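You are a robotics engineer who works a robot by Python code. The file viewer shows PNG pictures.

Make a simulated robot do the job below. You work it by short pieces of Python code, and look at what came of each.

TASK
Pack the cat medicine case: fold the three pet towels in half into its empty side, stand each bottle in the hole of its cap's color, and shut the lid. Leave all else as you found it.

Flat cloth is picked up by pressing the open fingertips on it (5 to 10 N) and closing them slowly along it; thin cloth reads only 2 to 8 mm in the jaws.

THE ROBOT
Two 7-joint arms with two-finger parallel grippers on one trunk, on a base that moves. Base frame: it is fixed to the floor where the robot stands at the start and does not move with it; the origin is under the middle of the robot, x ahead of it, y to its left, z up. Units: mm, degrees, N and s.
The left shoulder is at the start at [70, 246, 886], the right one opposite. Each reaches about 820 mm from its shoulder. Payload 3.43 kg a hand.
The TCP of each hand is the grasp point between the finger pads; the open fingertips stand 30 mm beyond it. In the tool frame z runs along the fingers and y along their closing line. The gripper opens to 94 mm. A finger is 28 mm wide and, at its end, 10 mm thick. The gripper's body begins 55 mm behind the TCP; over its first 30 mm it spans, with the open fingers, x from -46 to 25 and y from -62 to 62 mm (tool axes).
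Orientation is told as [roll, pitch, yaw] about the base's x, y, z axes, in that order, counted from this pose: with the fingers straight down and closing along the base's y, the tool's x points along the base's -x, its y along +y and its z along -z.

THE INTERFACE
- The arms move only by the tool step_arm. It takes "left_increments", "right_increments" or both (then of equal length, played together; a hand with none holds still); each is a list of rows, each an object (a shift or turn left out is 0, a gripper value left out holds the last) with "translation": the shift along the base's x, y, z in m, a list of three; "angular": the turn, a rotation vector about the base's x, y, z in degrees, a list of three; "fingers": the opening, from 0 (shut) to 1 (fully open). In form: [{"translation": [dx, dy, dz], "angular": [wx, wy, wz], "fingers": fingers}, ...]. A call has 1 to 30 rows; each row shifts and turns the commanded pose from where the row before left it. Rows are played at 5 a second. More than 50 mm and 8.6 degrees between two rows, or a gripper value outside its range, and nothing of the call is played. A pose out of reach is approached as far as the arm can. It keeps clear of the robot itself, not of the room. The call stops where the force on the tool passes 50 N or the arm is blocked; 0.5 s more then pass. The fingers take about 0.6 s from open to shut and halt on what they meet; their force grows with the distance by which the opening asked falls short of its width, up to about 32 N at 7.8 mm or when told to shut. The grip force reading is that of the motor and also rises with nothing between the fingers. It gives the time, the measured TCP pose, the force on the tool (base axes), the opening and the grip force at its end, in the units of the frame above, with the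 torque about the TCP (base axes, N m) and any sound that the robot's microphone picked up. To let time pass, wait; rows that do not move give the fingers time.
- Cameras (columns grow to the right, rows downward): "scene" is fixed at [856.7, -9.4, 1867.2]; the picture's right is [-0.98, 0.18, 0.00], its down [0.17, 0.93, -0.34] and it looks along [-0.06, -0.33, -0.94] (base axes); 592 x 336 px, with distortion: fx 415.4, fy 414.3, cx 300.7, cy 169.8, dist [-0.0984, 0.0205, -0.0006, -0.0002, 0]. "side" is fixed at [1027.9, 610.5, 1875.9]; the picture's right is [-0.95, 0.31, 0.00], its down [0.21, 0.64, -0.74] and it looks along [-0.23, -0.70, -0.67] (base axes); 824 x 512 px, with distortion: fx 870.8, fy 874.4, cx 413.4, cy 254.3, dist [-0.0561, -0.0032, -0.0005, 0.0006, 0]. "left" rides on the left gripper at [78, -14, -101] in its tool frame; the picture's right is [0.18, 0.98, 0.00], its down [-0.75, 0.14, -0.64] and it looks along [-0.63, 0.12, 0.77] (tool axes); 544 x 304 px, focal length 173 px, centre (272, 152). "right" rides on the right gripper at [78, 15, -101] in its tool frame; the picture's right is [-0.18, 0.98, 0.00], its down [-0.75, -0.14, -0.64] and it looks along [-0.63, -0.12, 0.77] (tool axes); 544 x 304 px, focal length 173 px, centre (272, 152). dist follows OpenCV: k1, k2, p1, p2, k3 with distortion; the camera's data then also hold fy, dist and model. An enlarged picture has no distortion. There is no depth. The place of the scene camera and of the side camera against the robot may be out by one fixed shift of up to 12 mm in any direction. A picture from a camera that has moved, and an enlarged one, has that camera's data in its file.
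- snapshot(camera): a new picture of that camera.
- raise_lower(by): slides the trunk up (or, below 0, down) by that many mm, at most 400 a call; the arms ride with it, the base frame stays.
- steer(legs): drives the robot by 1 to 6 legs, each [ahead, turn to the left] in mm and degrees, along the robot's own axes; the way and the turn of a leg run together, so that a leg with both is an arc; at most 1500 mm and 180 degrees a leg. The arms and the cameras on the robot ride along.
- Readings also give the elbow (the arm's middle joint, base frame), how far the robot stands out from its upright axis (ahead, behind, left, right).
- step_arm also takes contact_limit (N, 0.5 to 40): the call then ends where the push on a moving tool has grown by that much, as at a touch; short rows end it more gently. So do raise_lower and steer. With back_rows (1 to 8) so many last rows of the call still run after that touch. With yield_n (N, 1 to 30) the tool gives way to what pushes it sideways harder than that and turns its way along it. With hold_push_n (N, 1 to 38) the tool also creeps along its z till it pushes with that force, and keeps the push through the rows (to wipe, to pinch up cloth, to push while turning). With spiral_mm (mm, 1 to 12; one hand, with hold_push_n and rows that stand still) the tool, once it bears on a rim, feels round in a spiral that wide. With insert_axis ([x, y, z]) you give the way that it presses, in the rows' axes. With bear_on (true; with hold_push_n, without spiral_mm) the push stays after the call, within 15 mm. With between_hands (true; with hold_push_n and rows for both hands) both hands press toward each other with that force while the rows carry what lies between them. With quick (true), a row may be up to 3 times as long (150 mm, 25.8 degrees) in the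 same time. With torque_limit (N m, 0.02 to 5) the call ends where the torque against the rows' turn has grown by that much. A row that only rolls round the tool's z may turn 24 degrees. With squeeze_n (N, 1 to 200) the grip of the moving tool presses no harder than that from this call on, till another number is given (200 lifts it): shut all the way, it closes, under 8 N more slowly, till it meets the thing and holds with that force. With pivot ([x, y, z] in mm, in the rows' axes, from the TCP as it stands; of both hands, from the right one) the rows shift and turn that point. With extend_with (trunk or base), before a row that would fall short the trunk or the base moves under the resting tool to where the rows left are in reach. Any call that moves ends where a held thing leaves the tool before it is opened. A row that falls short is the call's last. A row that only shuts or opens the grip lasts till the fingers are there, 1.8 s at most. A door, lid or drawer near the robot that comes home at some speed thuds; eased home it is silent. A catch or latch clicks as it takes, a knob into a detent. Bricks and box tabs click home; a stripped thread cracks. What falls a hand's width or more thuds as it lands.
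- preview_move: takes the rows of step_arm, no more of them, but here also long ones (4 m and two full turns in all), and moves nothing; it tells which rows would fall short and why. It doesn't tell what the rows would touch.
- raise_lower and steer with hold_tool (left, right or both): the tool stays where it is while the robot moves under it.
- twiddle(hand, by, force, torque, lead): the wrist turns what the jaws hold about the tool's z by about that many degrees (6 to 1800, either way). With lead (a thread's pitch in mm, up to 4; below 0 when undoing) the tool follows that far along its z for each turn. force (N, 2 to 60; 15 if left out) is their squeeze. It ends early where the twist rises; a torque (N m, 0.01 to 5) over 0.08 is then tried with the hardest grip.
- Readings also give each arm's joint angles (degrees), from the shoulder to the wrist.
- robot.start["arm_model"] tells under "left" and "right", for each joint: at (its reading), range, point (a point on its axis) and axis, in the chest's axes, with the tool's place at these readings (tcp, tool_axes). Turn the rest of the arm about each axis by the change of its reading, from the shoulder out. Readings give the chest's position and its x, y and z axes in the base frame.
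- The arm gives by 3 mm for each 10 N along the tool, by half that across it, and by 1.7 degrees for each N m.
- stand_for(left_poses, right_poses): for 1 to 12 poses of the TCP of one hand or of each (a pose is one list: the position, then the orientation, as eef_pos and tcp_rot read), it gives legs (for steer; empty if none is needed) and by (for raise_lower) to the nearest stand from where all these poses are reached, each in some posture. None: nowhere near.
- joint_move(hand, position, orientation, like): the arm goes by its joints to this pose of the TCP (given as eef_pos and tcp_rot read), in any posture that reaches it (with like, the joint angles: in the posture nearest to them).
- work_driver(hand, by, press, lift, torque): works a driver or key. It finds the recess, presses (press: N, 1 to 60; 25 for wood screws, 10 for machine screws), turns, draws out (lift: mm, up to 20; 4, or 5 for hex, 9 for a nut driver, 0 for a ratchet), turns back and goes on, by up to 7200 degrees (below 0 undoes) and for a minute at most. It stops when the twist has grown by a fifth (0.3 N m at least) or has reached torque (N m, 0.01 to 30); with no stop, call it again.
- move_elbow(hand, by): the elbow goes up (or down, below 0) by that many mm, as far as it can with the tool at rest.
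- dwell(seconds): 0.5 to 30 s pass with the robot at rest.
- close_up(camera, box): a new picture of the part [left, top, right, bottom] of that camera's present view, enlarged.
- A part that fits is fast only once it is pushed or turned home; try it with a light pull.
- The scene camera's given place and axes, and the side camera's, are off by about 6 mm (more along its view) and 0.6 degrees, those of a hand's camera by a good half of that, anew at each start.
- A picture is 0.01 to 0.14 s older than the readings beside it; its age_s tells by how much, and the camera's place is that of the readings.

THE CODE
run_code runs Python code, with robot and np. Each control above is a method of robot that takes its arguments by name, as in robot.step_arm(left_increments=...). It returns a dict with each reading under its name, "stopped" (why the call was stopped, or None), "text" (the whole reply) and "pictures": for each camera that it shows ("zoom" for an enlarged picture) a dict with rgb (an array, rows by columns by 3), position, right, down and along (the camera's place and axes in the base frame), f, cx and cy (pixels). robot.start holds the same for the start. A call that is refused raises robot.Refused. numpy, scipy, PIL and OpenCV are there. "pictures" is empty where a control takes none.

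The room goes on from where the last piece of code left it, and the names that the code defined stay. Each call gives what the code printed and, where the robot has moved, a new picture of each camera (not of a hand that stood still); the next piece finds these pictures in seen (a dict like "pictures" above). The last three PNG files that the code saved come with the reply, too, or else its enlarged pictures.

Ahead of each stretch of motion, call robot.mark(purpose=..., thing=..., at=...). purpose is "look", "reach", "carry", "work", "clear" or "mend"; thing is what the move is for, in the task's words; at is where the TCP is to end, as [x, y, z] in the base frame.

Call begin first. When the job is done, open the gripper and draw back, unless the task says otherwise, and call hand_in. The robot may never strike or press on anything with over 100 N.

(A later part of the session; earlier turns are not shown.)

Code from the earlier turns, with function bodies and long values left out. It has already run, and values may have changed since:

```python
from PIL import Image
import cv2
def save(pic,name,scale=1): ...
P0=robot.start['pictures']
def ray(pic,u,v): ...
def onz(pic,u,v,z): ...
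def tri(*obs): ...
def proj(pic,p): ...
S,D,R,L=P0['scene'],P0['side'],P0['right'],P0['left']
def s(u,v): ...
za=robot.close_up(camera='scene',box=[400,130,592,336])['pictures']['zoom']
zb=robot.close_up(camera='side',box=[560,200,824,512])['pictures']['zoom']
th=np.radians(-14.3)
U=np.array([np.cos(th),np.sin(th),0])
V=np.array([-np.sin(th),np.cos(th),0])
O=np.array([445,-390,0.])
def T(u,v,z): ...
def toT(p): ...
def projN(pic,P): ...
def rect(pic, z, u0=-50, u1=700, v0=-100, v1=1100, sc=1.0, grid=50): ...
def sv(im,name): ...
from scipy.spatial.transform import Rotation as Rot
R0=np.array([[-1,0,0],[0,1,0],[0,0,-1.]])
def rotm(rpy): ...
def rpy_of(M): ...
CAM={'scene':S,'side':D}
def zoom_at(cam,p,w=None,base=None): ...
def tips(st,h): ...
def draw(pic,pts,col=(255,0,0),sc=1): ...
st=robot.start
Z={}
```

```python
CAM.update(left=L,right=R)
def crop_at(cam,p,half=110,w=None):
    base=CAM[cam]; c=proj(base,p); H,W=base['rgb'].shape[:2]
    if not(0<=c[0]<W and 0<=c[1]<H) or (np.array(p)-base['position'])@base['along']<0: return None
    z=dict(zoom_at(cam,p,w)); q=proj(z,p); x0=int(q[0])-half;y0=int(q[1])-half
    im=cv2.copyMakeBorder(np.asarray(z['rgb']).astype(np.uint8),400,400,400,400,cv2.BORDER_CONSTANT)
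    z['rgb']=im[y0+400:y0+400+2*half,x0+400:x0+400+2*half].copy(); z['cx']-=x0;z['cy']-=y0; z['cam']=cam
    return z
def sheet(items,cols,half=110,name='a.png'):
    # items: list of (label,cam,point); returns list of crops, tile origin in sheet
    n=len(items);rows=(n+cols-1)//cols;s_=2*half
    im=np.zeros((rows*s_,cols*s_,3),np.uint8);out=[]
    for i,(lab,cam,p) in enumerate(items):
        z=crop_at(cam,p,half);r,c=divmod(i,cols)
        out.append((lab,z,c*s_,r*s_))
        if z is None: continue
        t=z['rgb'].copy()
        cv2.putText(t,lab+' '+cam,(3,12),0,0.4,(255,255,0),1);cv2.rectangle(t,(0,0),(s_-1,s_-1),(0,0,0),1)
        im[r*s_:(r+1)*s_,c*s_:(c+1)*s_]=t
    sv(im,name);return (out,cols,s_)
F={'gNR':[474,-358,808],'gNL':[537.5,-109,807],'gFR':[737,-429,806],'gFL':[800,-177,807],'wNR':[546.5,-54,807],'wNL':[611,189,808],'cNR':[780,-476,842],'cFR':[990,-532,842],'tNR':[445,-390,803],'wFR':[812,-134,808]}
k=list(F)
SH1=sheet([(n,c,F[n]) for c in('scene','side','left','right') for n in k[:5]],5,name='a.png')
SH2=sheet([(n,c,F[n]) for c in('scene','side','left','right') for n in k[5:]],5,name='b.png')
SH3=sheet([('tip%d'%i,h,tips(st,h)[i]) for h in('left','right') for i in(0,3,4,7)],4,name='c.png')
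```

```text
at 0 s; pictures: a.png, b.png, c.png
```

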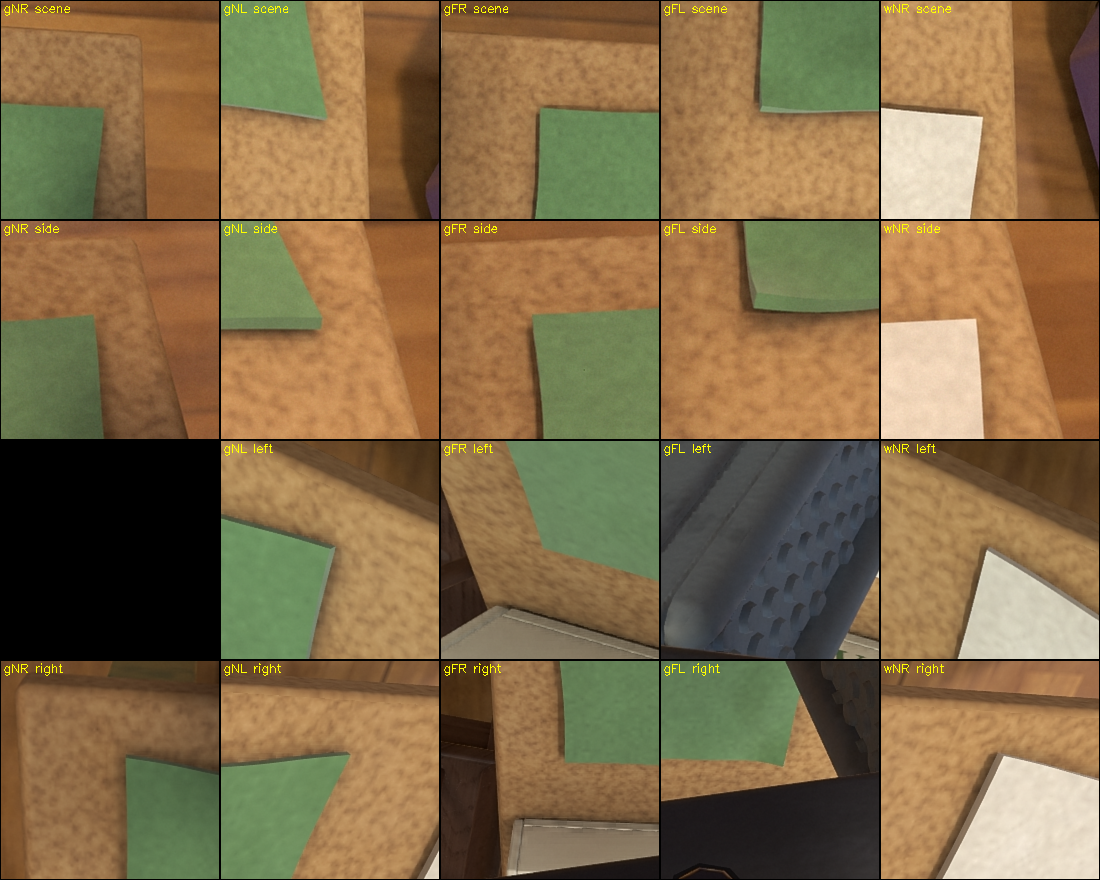

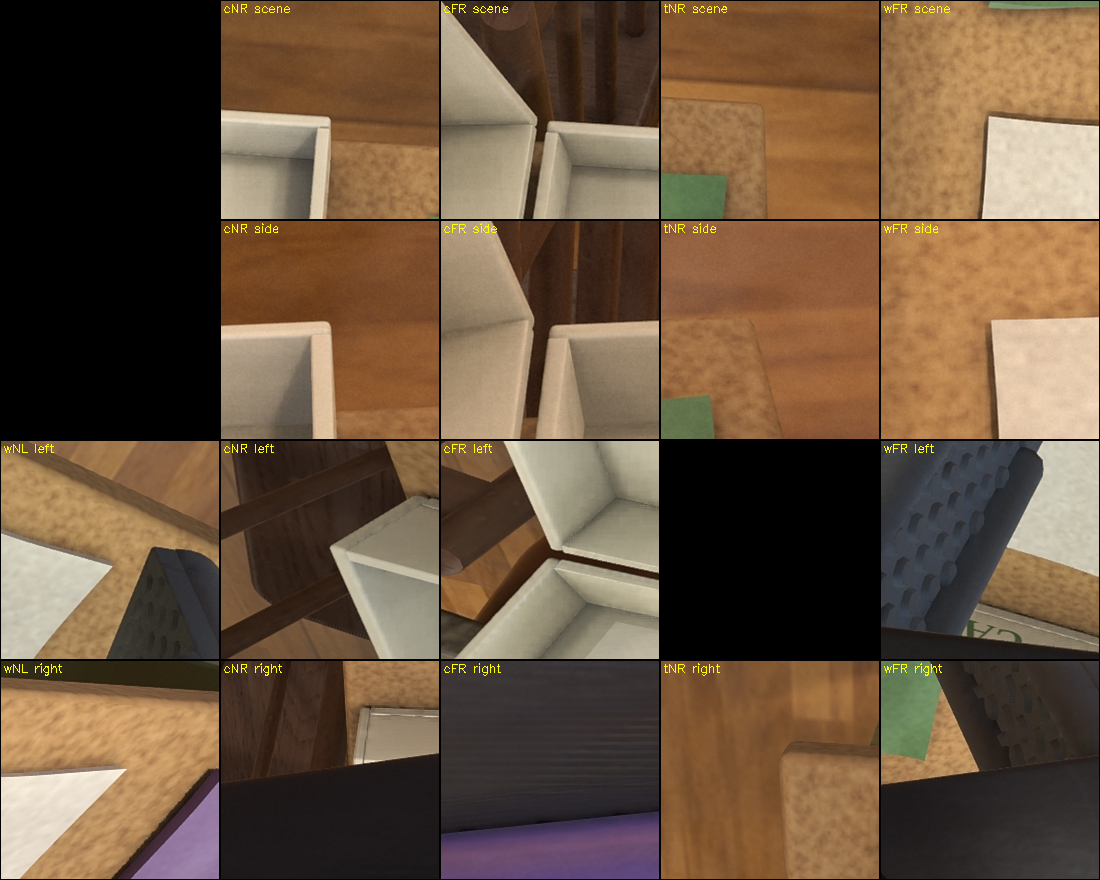

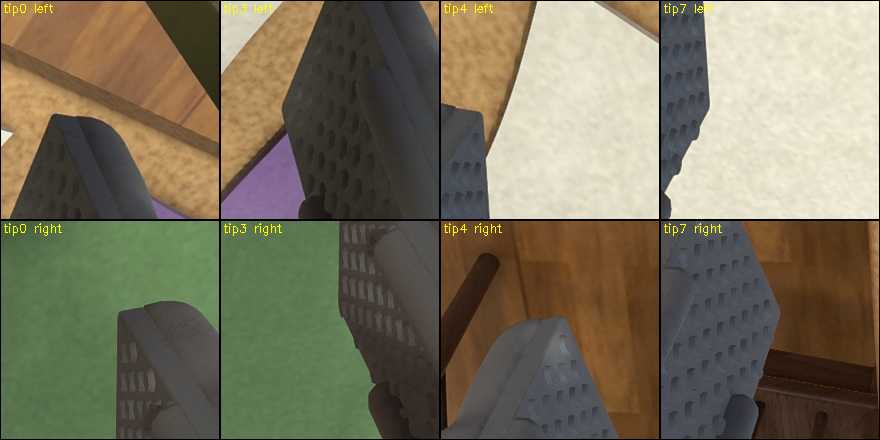

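```python
from scipy.optimize import least_squares
OBS=[]  # (cam, pic, u, v, name or ('tip',hand,state,idx), sigma)
def meta(z): return {k:v for k,v in z.items() if k!='rgb'}
def add_sheet(SH,pts,sig=1.5,names=None):
    out,cols,s_=SH
    for (x,y) in pts:
        i=int(y//s_)*cols+int(x//s_);lab,z,x0,y0=out[i]
        OBS.append((z['cam'],meta(z),x-x0,y-y0,(names(lab,z) if names else lab),sig))
def tipname(stt,h,i): return ('tip',np.array(stt[h+'_eef_pos'],float),rotm(stt[h+'_tcp_rot']),stt[h+'_grip_width']/2,i)
add_sheet(SH1,[(104,109),(326,117),(541,108),(761,106),(983,117),(94,315),(321,317),(533,315),(756,293),(976,319),(333,549),(542,548),(987,550),(126,758),(349,755),(565,762),(783,767),(1003,755)])
add_sheet(SH2,[(989,116),(991,320),(111,567),(126,769)])
add_sheet(SH2,[(330,117),(549,121),(330,321),(551,325),(330,546),(553,549)],2.0)
add_sheet(SH3,[(52,114),(282,108),(483,112),(710,105),(118,311),(339,314),(563,317),(780,312)],3.0,lambda lab,z:tipname(st,z['cam'],int(lab[3:])))
for cam,h,i,x,y in[('side','left',7,277/1.5,189/1.5),('side','left',4,445/1.5,145/1.5),('side','left',3,648/1.5,694/1.5),('side','right',7,360/1.5,290/1.5),('side','right',4,501/1.5,264/1.5),('side','right',3,613/1.5,604/1.5),('scene','left',7,333/2,91/2),('scene','right',7,361/2,134/2),('scene','right',3,526/2,612/2)]:
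    OBS.append((cam,meta(Z[cam,h]),x,y,tipname(st,h,i),2.0))
CN=['scene','side','left','right']
CORR={c:np.zeros(6) for c in CN}
def corr(pic,cam,x=None):
    x=CORR[cam] if x is None else x
    B=np.array([pic['right'],pic['down'],pic['along']]).T
    B2=B@Rot.from_rotvec(np.radians(x[3:])).as_matrix()
    q=dict(pic);q['position']=np.array(pic['position'])+B@x[:3];q['right'],q['down'],q['along']=B2.T;q['cam']=cam
    return q
PTS={k:np.array(v,float) for k,v in F.items()}
EXTRA=[]  # functions of pts dict -> residual list
def bundle(verbose=True):
    global CORR,TIPX
    names=sorted({o[4] for o in OBS if isinstance(o[4],str)})
    def unpack(x):
        return {c:x[6*i:6*i+6] for i,c in enumerate(CN)},x[24:27],{n:x[27+3*i:30+3*i] for i,n in enumerate(names)}
    def res(x):
        C,tp,Pn=unpack(x);r=[]
        for cam,pic,u,v,n,sg in OBS:
            if isinstance(n,str): p=Pn[n]
            else:
                _,pos,M,w,i=n; sx=1 if i in(0,4) else -1; sy=1 if i<4 else -1
                p=pos+M@np.array([sx*(14+tp[0]),sy*(w+tp[1]),30+tp[2]])
            r+=list((proj(corr(pic,cam,C[cam]),p)-[u,v])/sg)
        for c in CN:
            sp,sr=(7,0.5) if c in('scene','side') else (3,0.3)
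            r+=list(C[c][:3]/sp)+list(C[c][3:]/sr)
        r+=list(tp/0.7)
        for n in names: r+=list((Pn[n]-PTS[n])/100)
        for f in EXTRA: r+=list(f(Pn))
        return np.array(r)
    x0=np.concatenate([CORR[c] for c in CN]+[np.zeros(3)]+[PTS[n] for n in names])
    sol=least_squares(res,x0,loss='soft_l1',f_scale=2)
    CORR,TIPX,Pn=unpack(sol.x);PTS.update(Pn)
    r=res(sol.x)[:2*len(OBS)].reshape(-1,2)
    if verbose:
        for c in CN: print(c,np.round(CORR[c],2).tolist())
        print('tip',TIPX,'rms',np.sqrt((r**2).mean()))
        for o,e in zip(OBS,r):
            if np.abs(e).max()>2: print('bad',o[0],o[4] if isinstance(o[4],str) else o[4][-1],e*o[5])
        for n in names: print(n,PTS[n],toT(PTS[n]))
bundle()
```

```text
scene [6.84, 3.56, 6.45, -0.11, 0.01, 0.11]
side [0.15, 8.98, 0.0, 0.01, 0.32, 0.2]
left [8.3, 0.06, -0.76, -0.04, 0.08, -0.04]
right [-1.41, 3.0, -2.8, -0.0, -0.04, 0.31]
tip [-0.3  0.7  0.1] rms 0.4148834281991929
cFR [ 983.1 -516.8  845.3] [552.7  10.  845.3]
cNR [ 774.8 -463.6  844. ] [337.7  10.1 844. ]
gFL [ 798.2 -173.1  812.8] [288.7 297.5 812.8]
gFR [ 735.4 -423.2  805.9] [289.6  39.6 805.9]
gNL [ 536.2 -101.   806. ] [ 17.  302.6 806. ]
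gNR [ 472.3 -352.5  805.7] [ 17.2  43.1 805.7]
wFR [ 807.4 -126.7  805.8] [286.1 344.7 805.8]
wNL [618.3 201.8 806.3] [ 21.7 616.3 806.3]
wNR [546.1 -47.1 804.5] [ 13.3 357.2 804.5]
at 0 s; pictures: none, as the robot has not moved
```

```python
def tiles(cam,box,w=None):
    base=CAM[cam];H,W=base['rgb'].shape[:2];w=w or W/4;h=w*H/W
    l,t,r,b=box;out=[]
    nx=max(1,int(np.ceil((r-l)/(w*0.92))));ny=max(1,int(np.ceil((b-t)/(h*0.92))))
    for x in (np.linspace(l,r-w,nx) if nx>1 else [(l+r-w)/2]):
        for y in (np.linspace(t,b-h,ny) if ny>1 else [(t+b-h)/2]):
            x_=min(max(x,0),W-w);y_=min(max(y,0),H-h)
            out.append(corr(robot.close_up(camera=cam,box=[int(x_),int(y_),int(x_+w),int(y_+h)])['pictures']['zoom'],cam))
    return out
def addgrid(im,u0,u1,v0,v1,sc,grid):
    ov=im.copy()
    for u in range(int(np.ceil(u0/grid))*grid,int(u1)+1,grid):
        y=int(round((u1-u)*sc));cv2.line(ov,(0,y),(im.shape[1],y),(0,255,255),1)
    for v in range(int(np.ceil(v0/grid))*grid,int(v1)+1,grid):
        x=int(round((v1-v)*sc));cv2.line(ov,(x,0),(x,im.shape[0]),(0,255,255),1)
    im=cv2.addWeighted(ov,0.3,im,0.7,0)
    for u in range(int(np.ceil(u0/grid))*grid,int(u1)+1,grid):
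        cv2.putText(im,str(u),(0,int((u1-u)*sc)-2),0,0.4,(255,0,0),1)
    for v in range(int(np.ceil(v0/grid))*grid,int(v1)+1,grid):
        cv2.putText(im,str(v),(int((v1-v)*sc)+2,12),0,0.4,(255,0,0),1)
    return im
def top(cam,z,u0,u1,v0,v1,sc=2.0,grid=50,w=None,tl=None):
    base=corr(CAM[cam],cam);H,W=base['rgb'].shape[:2]
    if tl is None:
        us,vs=np.meshgrid(np.linspace(u0,u1,12),np.linspace(v0,v1,12))
        X,Y=projN(base,O+us[...,None]*U+vs[...,None]*V+np.array([0,0,z]))
        ok=X>-1e3
        box=[max(X[ok].min()-4,0),max(Y[ok].min()-4,0),min(X[ok].max()+4,W),min(Y[ok].max()+4,H)]
        tl=tiles(cam,box,w)
    im=rect(base,z,u0,u1,v0,v1,sc,0)
    for t in tl:
        m=dict(t);m['rgb']=np.zeros_like(t['rgb']);m['rgb'][3:-3,3:-3]=255
        mk=rect(m,z,u0,u1,v0,v1,sc,0)[...,0]>250
        im[mk]=rect(t,z,u0,u1,v0,v1,sc,0)[mk]
    return addgrid(im,u0,u1,v0,v1,sc,grid) if grid else im
sv(top('scene',844,300,650,-20,600,2.2),'a.png')
sv(top('scene',806,-20,600,-20,620,1.8),'b.png')
sv(top('right',806,-20,650,550,980,1.8),'c.png')
```

```text
at 0 s; pictures: a.png, b.png, c.png
```

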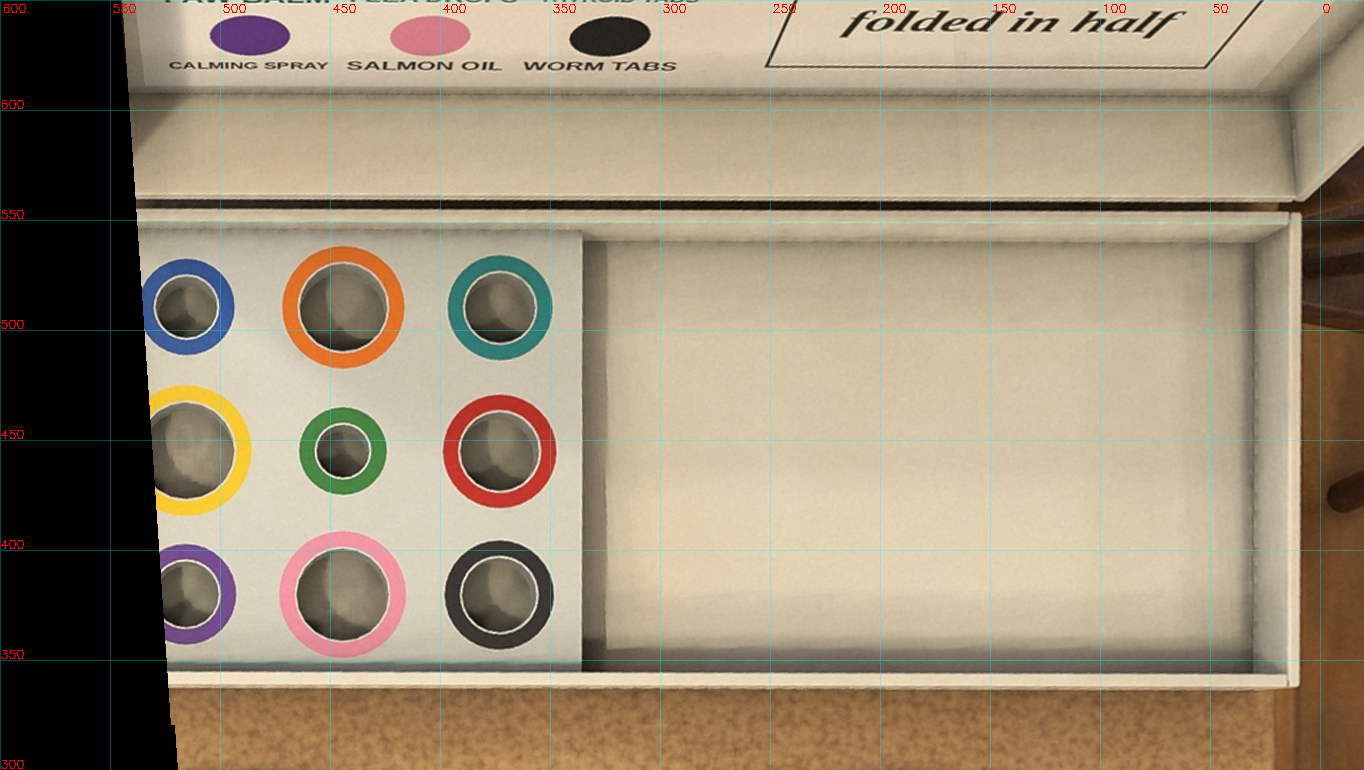

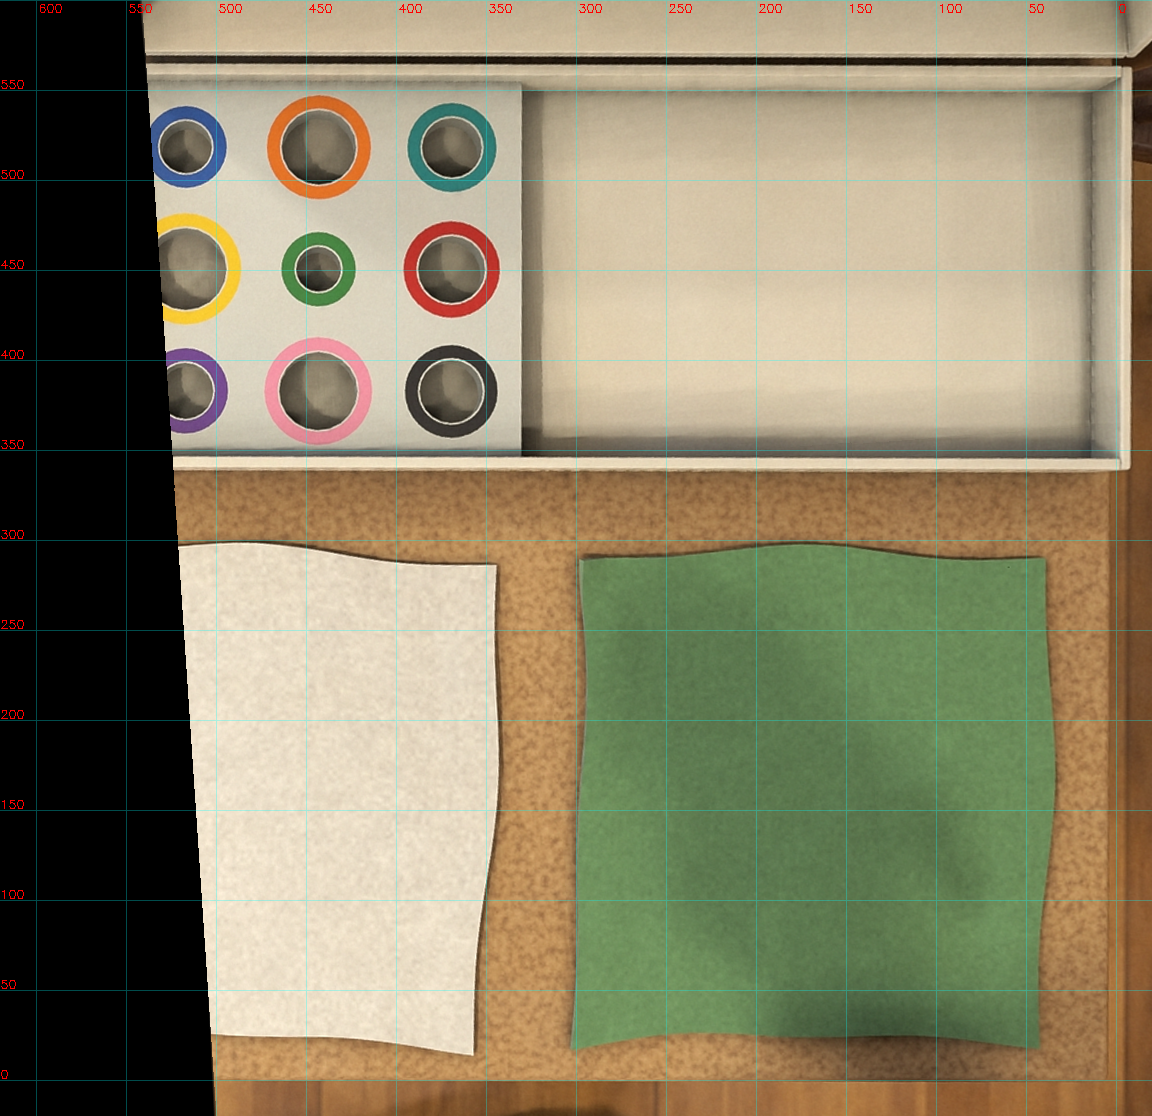

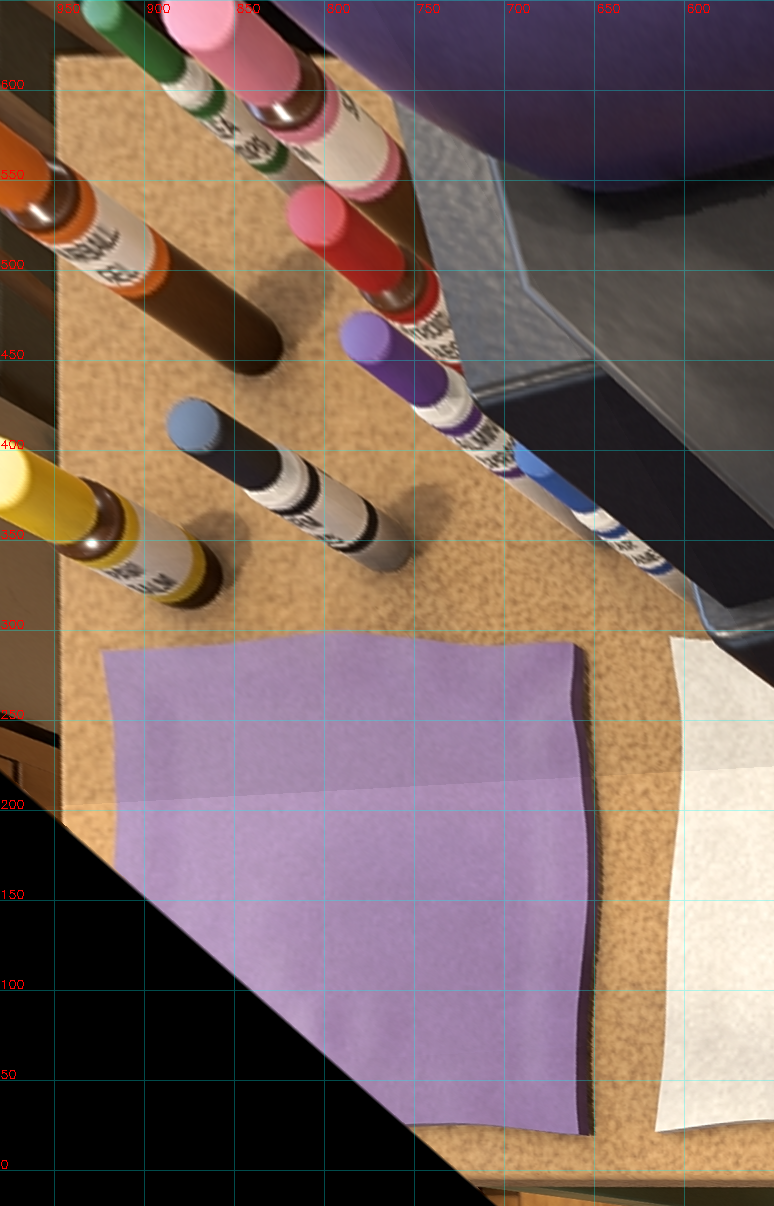

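```python
zac,zbc=corr(za,'scene'),corr(zb,'side')
print('chest corner',tri((zac,948/2,250/2),(zbc,1045/1.5,357/1.5)))
print('plate corner',tri((zac,1008/2,305/2),(zbc,1120/1.5,372/1.5)))
print('column foot',tri((zac,884/2,345/2),(zbc,1098/1.5,698/1.5)))
print('base top corner',tri((zac,863/2,259/2),(zbc,1068/1.5,617/1.5)))
print('base front',onz(zac,614/2,425/2,120),onz(zac,650/2,410/2,230))
AM=robot.start['arm_model']
def fk(h,q,full=False):
    m=AM[h];Rm=np.eye(3);t=np.zeros(3);pts=[];axs=[]
    for i in range(7):
        a=np.array(m['axis'][i]);a=a/np.linalg.norm(a);p=np.array(m['point'][i])
        pts.append(Rm@p+t);axs.append(Rm@a)
        an=np.radians(q[i]-m['at'][i]);K=np.array([[0,-a[2],a[1]],[a[2],0,-a[0]],[-a[1],a[0],0]])
        Ri=np.eye(3)+np.sin(an)*K+(1-np.cos(an))*K@K
        t=Rm@(p-Ri@p)+t;Rm=Rm@Ri
    pos=Rm@np.array(m['tcp'])+t;M=Rm@np.array(m['tool_axes']).T
    return (pos,M,np.array(pts),np.array(axs)) if full else (pos,M)
def ik(h,pos,M,q0,it=60):
    q=np.array(q0,float);rg=np.array(AM[h]['range'])
    for _ in range(it):
        p,Mc,pts,axs=fk(h,q,True)
        e=np.concatenate([pos-p,200*Rot.from_matrix(M@Mc.T).as_rotvec()])
        if np.linalg.norm(e)<0.2: break
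        J=np.vstack([np.cross(axs,p-pts).T,200*axs.T])
        n=np.linalg.norm(e)
        if n>60:e=e*60/n
        dq=J.T@np.linalg.solve(J@J.T+100*np.eye(6),e)
        at=((q<=rg[:,0]+1.01)&(dq<0))|((q>=rg[:,1]-1.01)&(dq>0))
        if at.any():
            J[:,at]=0;dq=J.T@np.linalg.solve(J@J.T+100*np.eye(6),e)
        q=np.clip(q+np.degrees(dq),rg[:,0]+1,rg[:,1]-1)
    p,Mc=fk(h,q)
    return q,np.linalg.norm(np.concatenate([pos-p,200*Rot.from_matrix(M@Mc.T).as_rotvec()]))
for h in('left','right'):
    print(h,fk(h,np.zeros(7),True))
help(robot.stand_for)
```

```text
chest corner (array([ 127.1, -162.3,  723.5]), [0.1, 0.1])
plate corner (array([126.8, -99.5, 774.6]), [0.1, 0.1])
column foot (array([ -45.9, -123.6,  255.4]), [1.0, 1.0])
base top corner (array([-113. , -243.5,  178.9]), [10.7, 10.7])
base front [275.7 -97.2 120. ] [ 261.9 -101.2  230. ]
left (array([  70. ,  246.2, -813.9]), array([[-1.,  0.,  0.],
       [ 0.,  1.,  0.],
       [-0.,  0., -1.]]), array([[  69.9,  177.2,    0.1],
       [  69.9,  246.4,    0.2],
       [  69.9,  246.4,  -86.8],
       [  40.2,  246.4, -289.4],
       [  69.9,  246.4, -396.5],
       [  70. ,  246.3, -623.9],
       [  69.9,  246.3, -678.9]]), array([[ 0. , -1. ,  0. ],
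       [ 1. ,  0. ,  0. ],
       [-0. ,  0. ,  1. ],
       [-0. ,  1. ,  0. ],
       [-0. ,  0. ,  1. ],
       [-0. , -0.9,  0.5],
       [-0. , -0. ,  1. ]]))
right (array([  70.1, -246.3, -813.9]), array([[-1.,  0.,  0.],
       [ 0.,  1., -0.],
       [-0., -0., -1.]]), array([[  69.9, -177. ,    0.1],
       [  69.9, -246.2,    0.1],
       [  69.9, -246.2,  -86.8],
       [  40.3, -246.2, -289.4],
       [  70. , -246.2, -396.4],
       [  70. , -246.3, -623.9],
       [  70. , -246.2, -678.9]]), array([[ 0. , -1. ,  0. ],
       [-1. ,  0. , -0. ],
       [ 0. , -0. , -1. ],
       [-0. ,  1. , -0. ],
       [ 0. , -0. , -1. ],
       [ 0. , -0.9, -0.5],
       [ 0. , -0. , -1. ]]))
Help on function call in module __main__:

call(**given)
at 0 s; pictures: none, as the robot has not moved
```

```python
ZT=802.
UP=np.array([0,0,1.])
def toolM(xdir,tilt=0,about=None):
    # fingers down, tool x along xdir; then tilted so that the fingers point toward +U (or 'about' direction) by tilt
    x=np.array(xdir,float);x/=np.linalg.norm(x);z=-UP;M=np.array([x,np.cross(z,x),z]).T
    d=U if about is None else np.array(about,float)/np.linalg.norm(about)
    return Rot.from_rotvec(np.radians(tilt)*np.cross(d,UP)).as_matrix()@M
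def tip2tcp(p,M): return np.array(p)-30*M[:,2]
ST=dict(robot.start)
def cur(h): return np.array(ST[h+'_eef_pos'],float),rotm(ST[h+'_tcp_rot'])
def longrows(p,M,poses):
    rows=[]
    for p2,M2 in poses:
        rows.append({'translation':((p2-p)/1000).tolist(),'angular':Rot.from_matrix(M2@M.T).as_rotvec(degrees=True).tolist()});p,M=p2,M2
    return rows
def virt(stand,p,M):
    # stand=(u,v,heading rel. table,chest z) -> equivalent pose for the present stand
    c=T(stand[0],stand[1],stand[3]);Rs=Rot.from_euler('z',stand[2]+np.degrees(th),degrees=True).as_matrix()
    c0=np.array(ST['chest position']);Rc=Rot.from_euler('z',ST['robot x, y, heading'][2],degrees=True).as_matrix()
    return c0+Rc@Rs.T@(p-c),Rc@Rs.T@M
def prev(stand,**hp):
    a={}
    for h,poses in hp.items():
        ps=[virt(stand,p,M) if stand else (p,M) for p,M in poses]
        a[h+'_increments']=longrows(*cur(h),ps)
    return robot.preview_move(**a)
def pair(u,vc,z,tilt=0,half=100):
    ML,MR=toolM(V,tilt),toolM(-V,tilt)
    return (tip2tcp(T(u,vc+half,z),ML),ML),(tip2tcp(T(u,vc-half,z),MR),MR)
def prev2(stand,seq):
    ps=[pair(*a) for a in seq]
    return prev(stand,left=[p[0] for p in ps],right=[p[1] for p in ps])
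print(toolM(V,30)[:,2],U)
r=prev2((-130,380,-12,1100),[(200,169,950),(157,169,806),(157,169,960),(340,175,950),(505,175,830),(505,175,900),(157,478,900),(157,478,806),(157,478,960),(340,175,950)])
print(r['text']);print({k:v for k,v in r.items() if k!='text'})
```

```text
[ 0.5 -0.1 -0.9] [ 1.  -0.2  0. ]
left hand would fall short: row 7, 8, 9, 10 (row 7: joint 4 at its end (1 is at the shoulder); short by 92.0 mm and 0.0 degrees; another posture of the arm reaches the last pose; with extend_with the robot looks for a place from which the rows are in reach)
{'stopped': None, 'left hand would fall short': 'row 7, 8, 9, 10 (row 7: joint 4 at its end (1 is at the shoulder); short by 92.0 mm and 0.0 degrees; another posture of the arm reaches the last pose; with extend_with the robot looks for a place from which the rows are in reach)', 'pictures': {}}
at 0 s; pictures: scene, side
```

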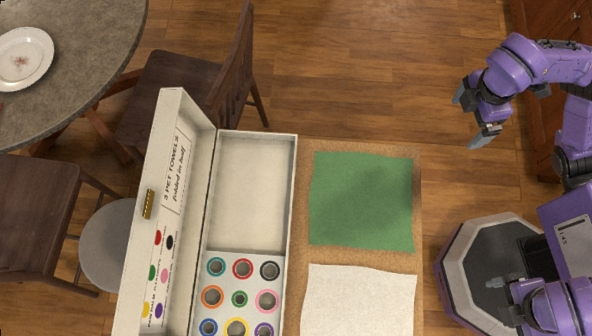

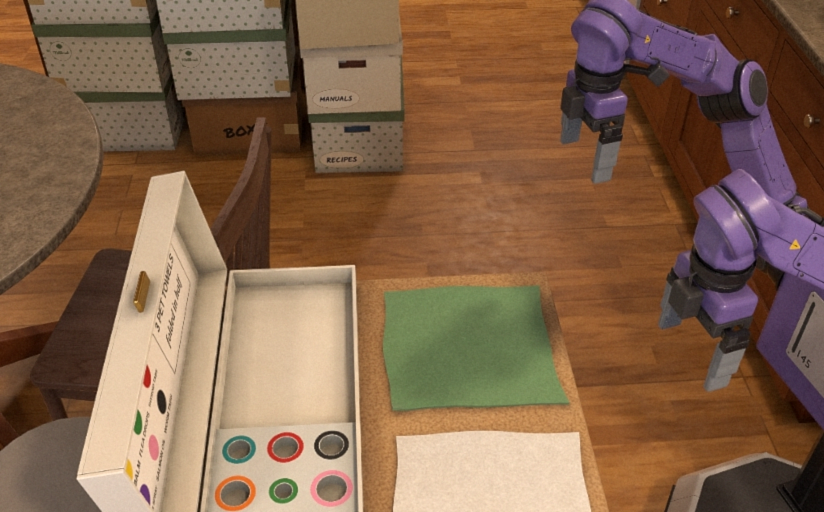

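```python
for stand in[(-130,380,-14,1100),(-130,380,-14,1150),(-150,370,-14,1100),(-120,380,-16,1120)]:
    r=prev2(stand,[(200,169,950),(157,169,806),(157,169,965),(340,175,965),(350,175,945),(505,175,900),(510,175,815),(505,175,900),(300,175,950)])
    print(stand,r['text'][:200])
for stand in[(-130,380,10,1100),(-130,380,15,1100),(-130,380,20,1120)]:
    r=prev2(stand,[(200,478,950),(157,478,806),(157,478,965)])
    print(stand,r['text'][:200])
for stand in[(-130,380,30,1100),(-130,380,40,1100),(-130,380,50,1120)]:
    r=prev2(stand,[(200,788,950),(157,788,806),(157,788,965)])
    print(stand,r['text'][:200])
print(toT(tri((corr(S,'scene'),*s(456,218)),(corr(D,'side'),185,171))[0]))
zh1=corr(zoom_at('scene',T(630,283,1075)),'scene');zh2=corr(zoom_at('side',T(630,283,1075)),'side')
save(zh1,'a.png',1.5);save(zh2,'b.png',1)
```

```text
(-130, 380, -14, 1100) right hand would fall short: row 7, 8 (row 7: the arm is stretched; short by 76.0 mm and 0.0 degrees; another posture of the arm reaches the last pose; with extend_with the robot looks for a place fro
(-130, 380, -14, 1150) right hand would fall short: row 7, 8 (row 7: the arm is stretched; short by 86.0 mm and 0.0 degrees; another posture of the arm reaches the last pose; with extend_with the robot looks for a place fro
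(-150, 370, -14, 1100) right hand would fall short: row 6, 7, 8 (row 6: the arm is stretched; short by 22.0 mm and 0.0 degrees; another posture of the arm reaches the last pose; with extend_with the robot looks for a place 
(-120, 380, -16, 1120) right hand would fall short: row 7, 8 (row 7: the arm is stretched; short by 65.0 mm and 0.0 degrees; another posture of the arm reaches the last pose; with extend_with the robot looks for a place fro
(-130, 380, 10, 1100) every row is in reach
(-130, 380, 15, 1100) every row is in reach
(-130, 380, 20, 1120) right hand would fall short: row 3 (row 3: joint 4 at its end (1 is at the shoulder); short by 110.0 mm and 0.0 degrees; another posture of the arm reaches the last pose; with extend_with the robot lo
(-130, 380, 30, 1100) every row is in reach
(-130, 380, 40, 1100) every row is in reach
(-130, 380, 50, 1120) every row is in reach
[ 594.1    8.  1058.3]
at 0 s; pictures: scene, side, a.png, b.png
```

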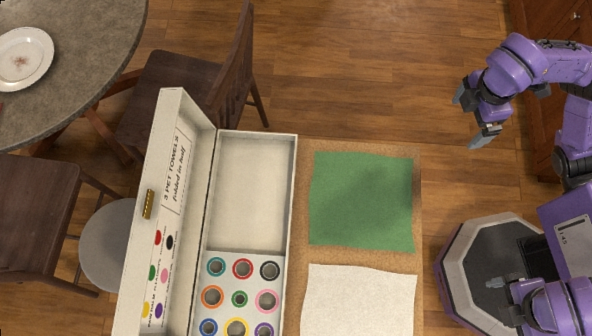

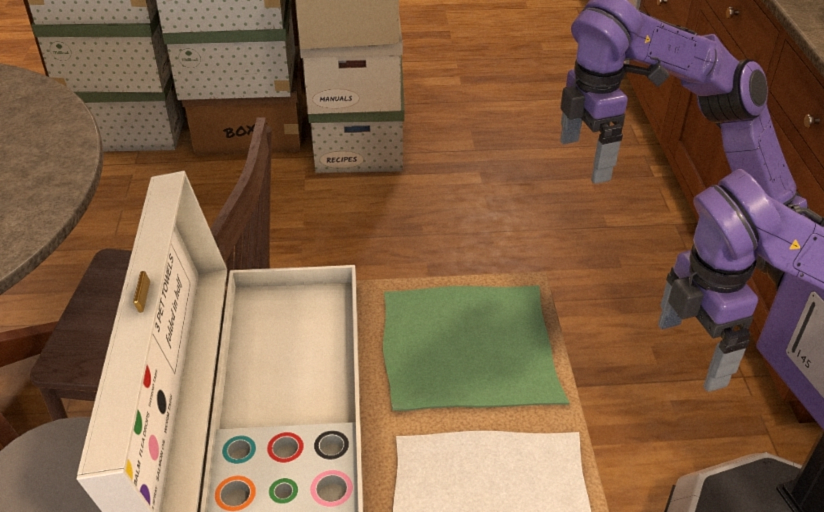

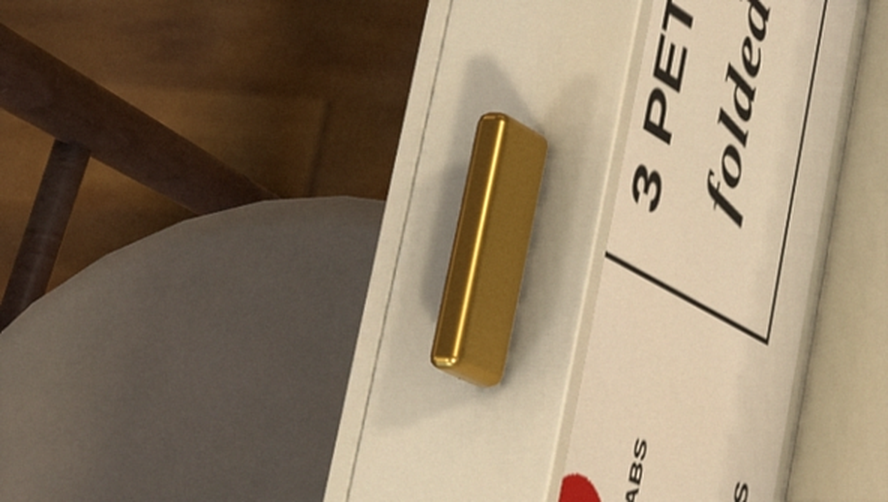

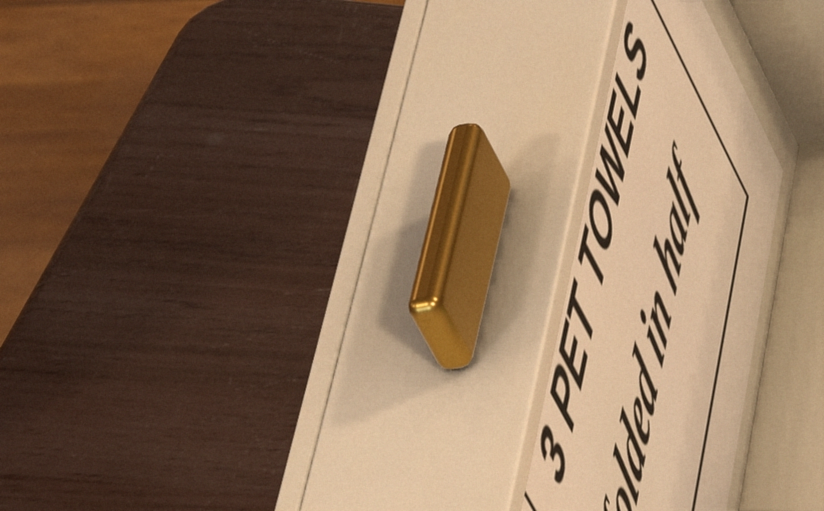

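```python
for stand in[(-110,385,-12,1100)]:
    r=prev2(stand,[(200,169,950),(157,169,806),(157,169,965),(340,175,965),(350,175,945),(495,175,900),(505,175,815),(505,175,900),(300,175,950)])
    print(stand,r['text'][:300])
def upd(r,show=True):
    global ST
    ST.update({k:v for k,v in r.items() if k not in('pictures',)})
    if show:
        print('stopped:',r.get('stopped'),'| t',r.get('clock'))
        for h in('left','right'):
            if h+'_eef_pos' in r:
                p,M=cur(h);print(' ',h,'tcpT',toT(p),'tipT',toT(p+30*M[:,2]),'rot',ST[h+'_tcp_rot'],'F',ST[h+'_force'],'w',ST[h+'_grip_width'],'g',ST[h+'_grasp_force'],'q',ST[h+'_joint angles'],'elb',toT(ST[h+'_elbow']))
        x,y,hd=ST['robot x, y, heading'];print('  base',toT([x,y,ST['chest position'][2]]),round(hd-np.degrees(th),1))
        known=('clock','left_','right_','trunk','robot x','stands','chest')
        ex=[l for l in r['text'].split('\n') if not l.startswith(known)]
        if ex: print('  ',ex)
    return r
def legs_end(x,y,hd,legs):
    for d,a in legs:
        a_=np.radians(a);h_=np.radians(hd)
        c=d if abs(a)<1e-6 else 2*d/a_*np.sin(a_/2)
        x+=c*np.cos(h_+a_/2);y+=c*np.sin(h_+a_/2);hd+=a
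    return np.array([x,y,hd])
goal=np.array([*T(-110,385,0)[:2],-12+np.degrees(th)])
sol=least_squares(lambda z:legs_end(0.3,0,0,[(z[0],z[1]),(z[0]*0.6,z[2])])-goal,[250,10,-30]).x
legs=[[round(sol[0],1),round(sol[1],1)],[round(sol[0]*0.6,1),round(sol[2],1)]];print(legs,goal)
robot.mark(purpose='reach',thing='green pet towel',at=T(157,169,836).tolist())
upd(robot.raise_lower(by=214))
upd(robot.steer(legs=legs))
```

```text
(-110, 385, -12, 1100) every row is in reach
[[np.float64(274.8), np.float64(12.5)], [np.float64(164.9), np.float64(-38.8)]] [433.5  10.2 -26.3]
stopped: None | t 3.3
  left tcpT [ -71.2  445.9 1315.5] tipT [ -71.2  445.9 1285.5] rot [0.0, 0.0, 0.0] F [-0.3, 0.0, -0.1] w 94.0 g 0.1 q [152.6, -8.6, 29.2, 37.3, 57.1, -152.5, 90.8] elb [-357.2  506.5 1340. ]
  right tcpT [ -17.3   75.8 1339.1] tipT [ -17.3   75.8 1309.1] rot [0.0, 0.0, 0.0] F [-0.7, -0.4, -0.3] w 94.0 g 0.0 q [164.3, 26.0, 34.1, 57.9, 71.3, 163.8, 118.6] elb [-278.3  -37.9 1350. ]
  base [-527.3  268.1 1099.4] 14.3
stopped: None | t 7.6
  left tcpT [ 388.4  343.1 1315.8] tipT [ 388.4  343.1 1285.8] rot [0.0, 0.0, -26.6] F [-1.1, 0.2, -0.7] w 94.0 g 0.1 q [152.5, -8.6, 29.2, 37.1, 57.3, -152.8, 91.1] elb [ 159.1  525.6 1340. ]
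  right tcpT [ 270.5  -11.9 1339.8] tipT [ 270.5  -11.8 1309.8] rot [0.1, 0.0, -26.6] F [-0.5, -0.1, -0.3] w 94.0 g 0.0 q [164.4, 25.8, 33.8, 57.7, 71.3, 164.0, 118.2] elb [ -13.6    4.8 1351. ]
  base [ -98.2  390.8 1099.5] -12.3
at 8 s; pictures: scene, right, left, side
```

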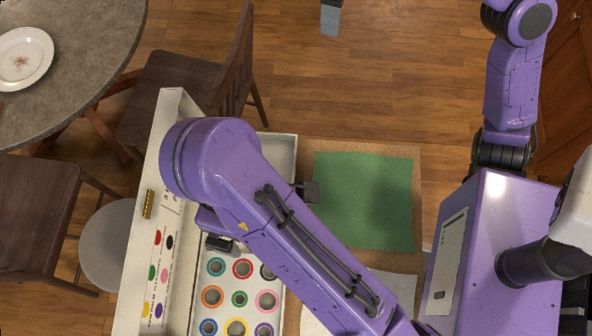

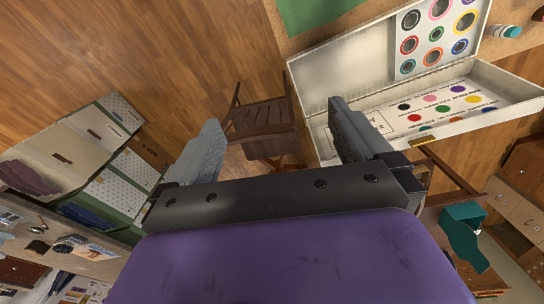

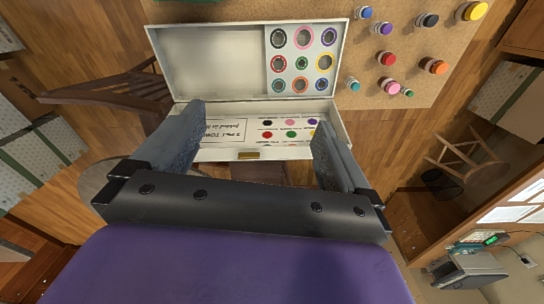

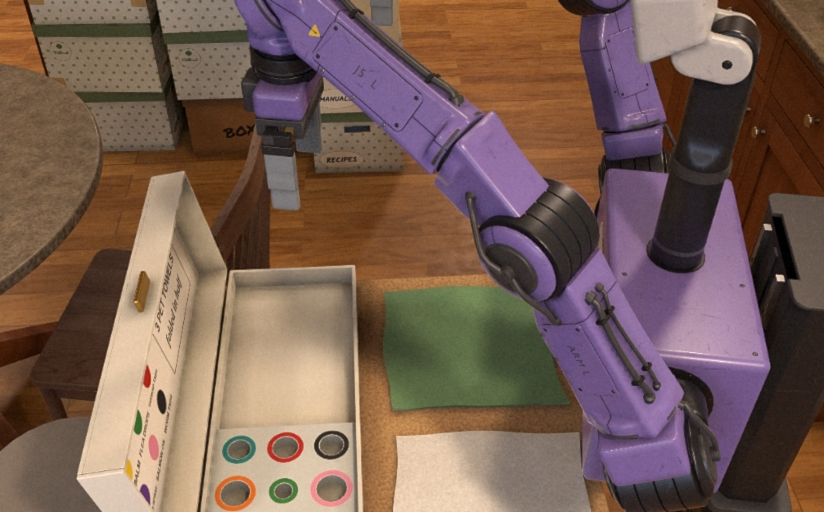

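```python
def refresh():
    for h in('left','right'):
        CAM[h]=robot.snapshot(camera=h)['pictures'][h]
refresh()
def cz(cam,box):
    z=dict(robot.close_up(camera=cam,box=[int(b) for b in box])['pictures']['zoom']);z['cam']=cam;return z
B1=[cz('left',[335,0,425,50]),cz('left',[405,0,495,50]),cz('left',[335,48,425,98]),cz('left',[375,50,465,100])]
H1=[cz('left',[255,15,345,65]),cz('left',[255,52,345,102])]
H1r=[cz('right',[392,0,482,50]),cz('right',[392,30,482,80]),cz('right',[470,0,544,50])]
def mont(zs,cols,name,sc=1):
    h,w=zs[0]['rgb'].shape[:2];rows=(len(zs)+cols-1)//cols
    im=np.zeros((rows*h,cols*w,3),np.uint8)
    for i,z in enumerate(zs):
        r,c=divmod(i,cols);a=z['rgb'][:h,:w];im[r*h:r*h+a.shape[0],c*w:c*w+a.shape[1]]=a
    sv(cv2.resize(im,None,fx=sc,fy=sc,interpolation=cv2.INTER_CUBIC),name)
mont(B1+H1,2,'a.png',1.3);mont(H1r,2,'b.png',1.3)
sv(top('left',ZT,250,650,520,980,2.2,w=90),'c.png')
```

```text
at 8 s; pictures: a.png, b.png, c.png
```

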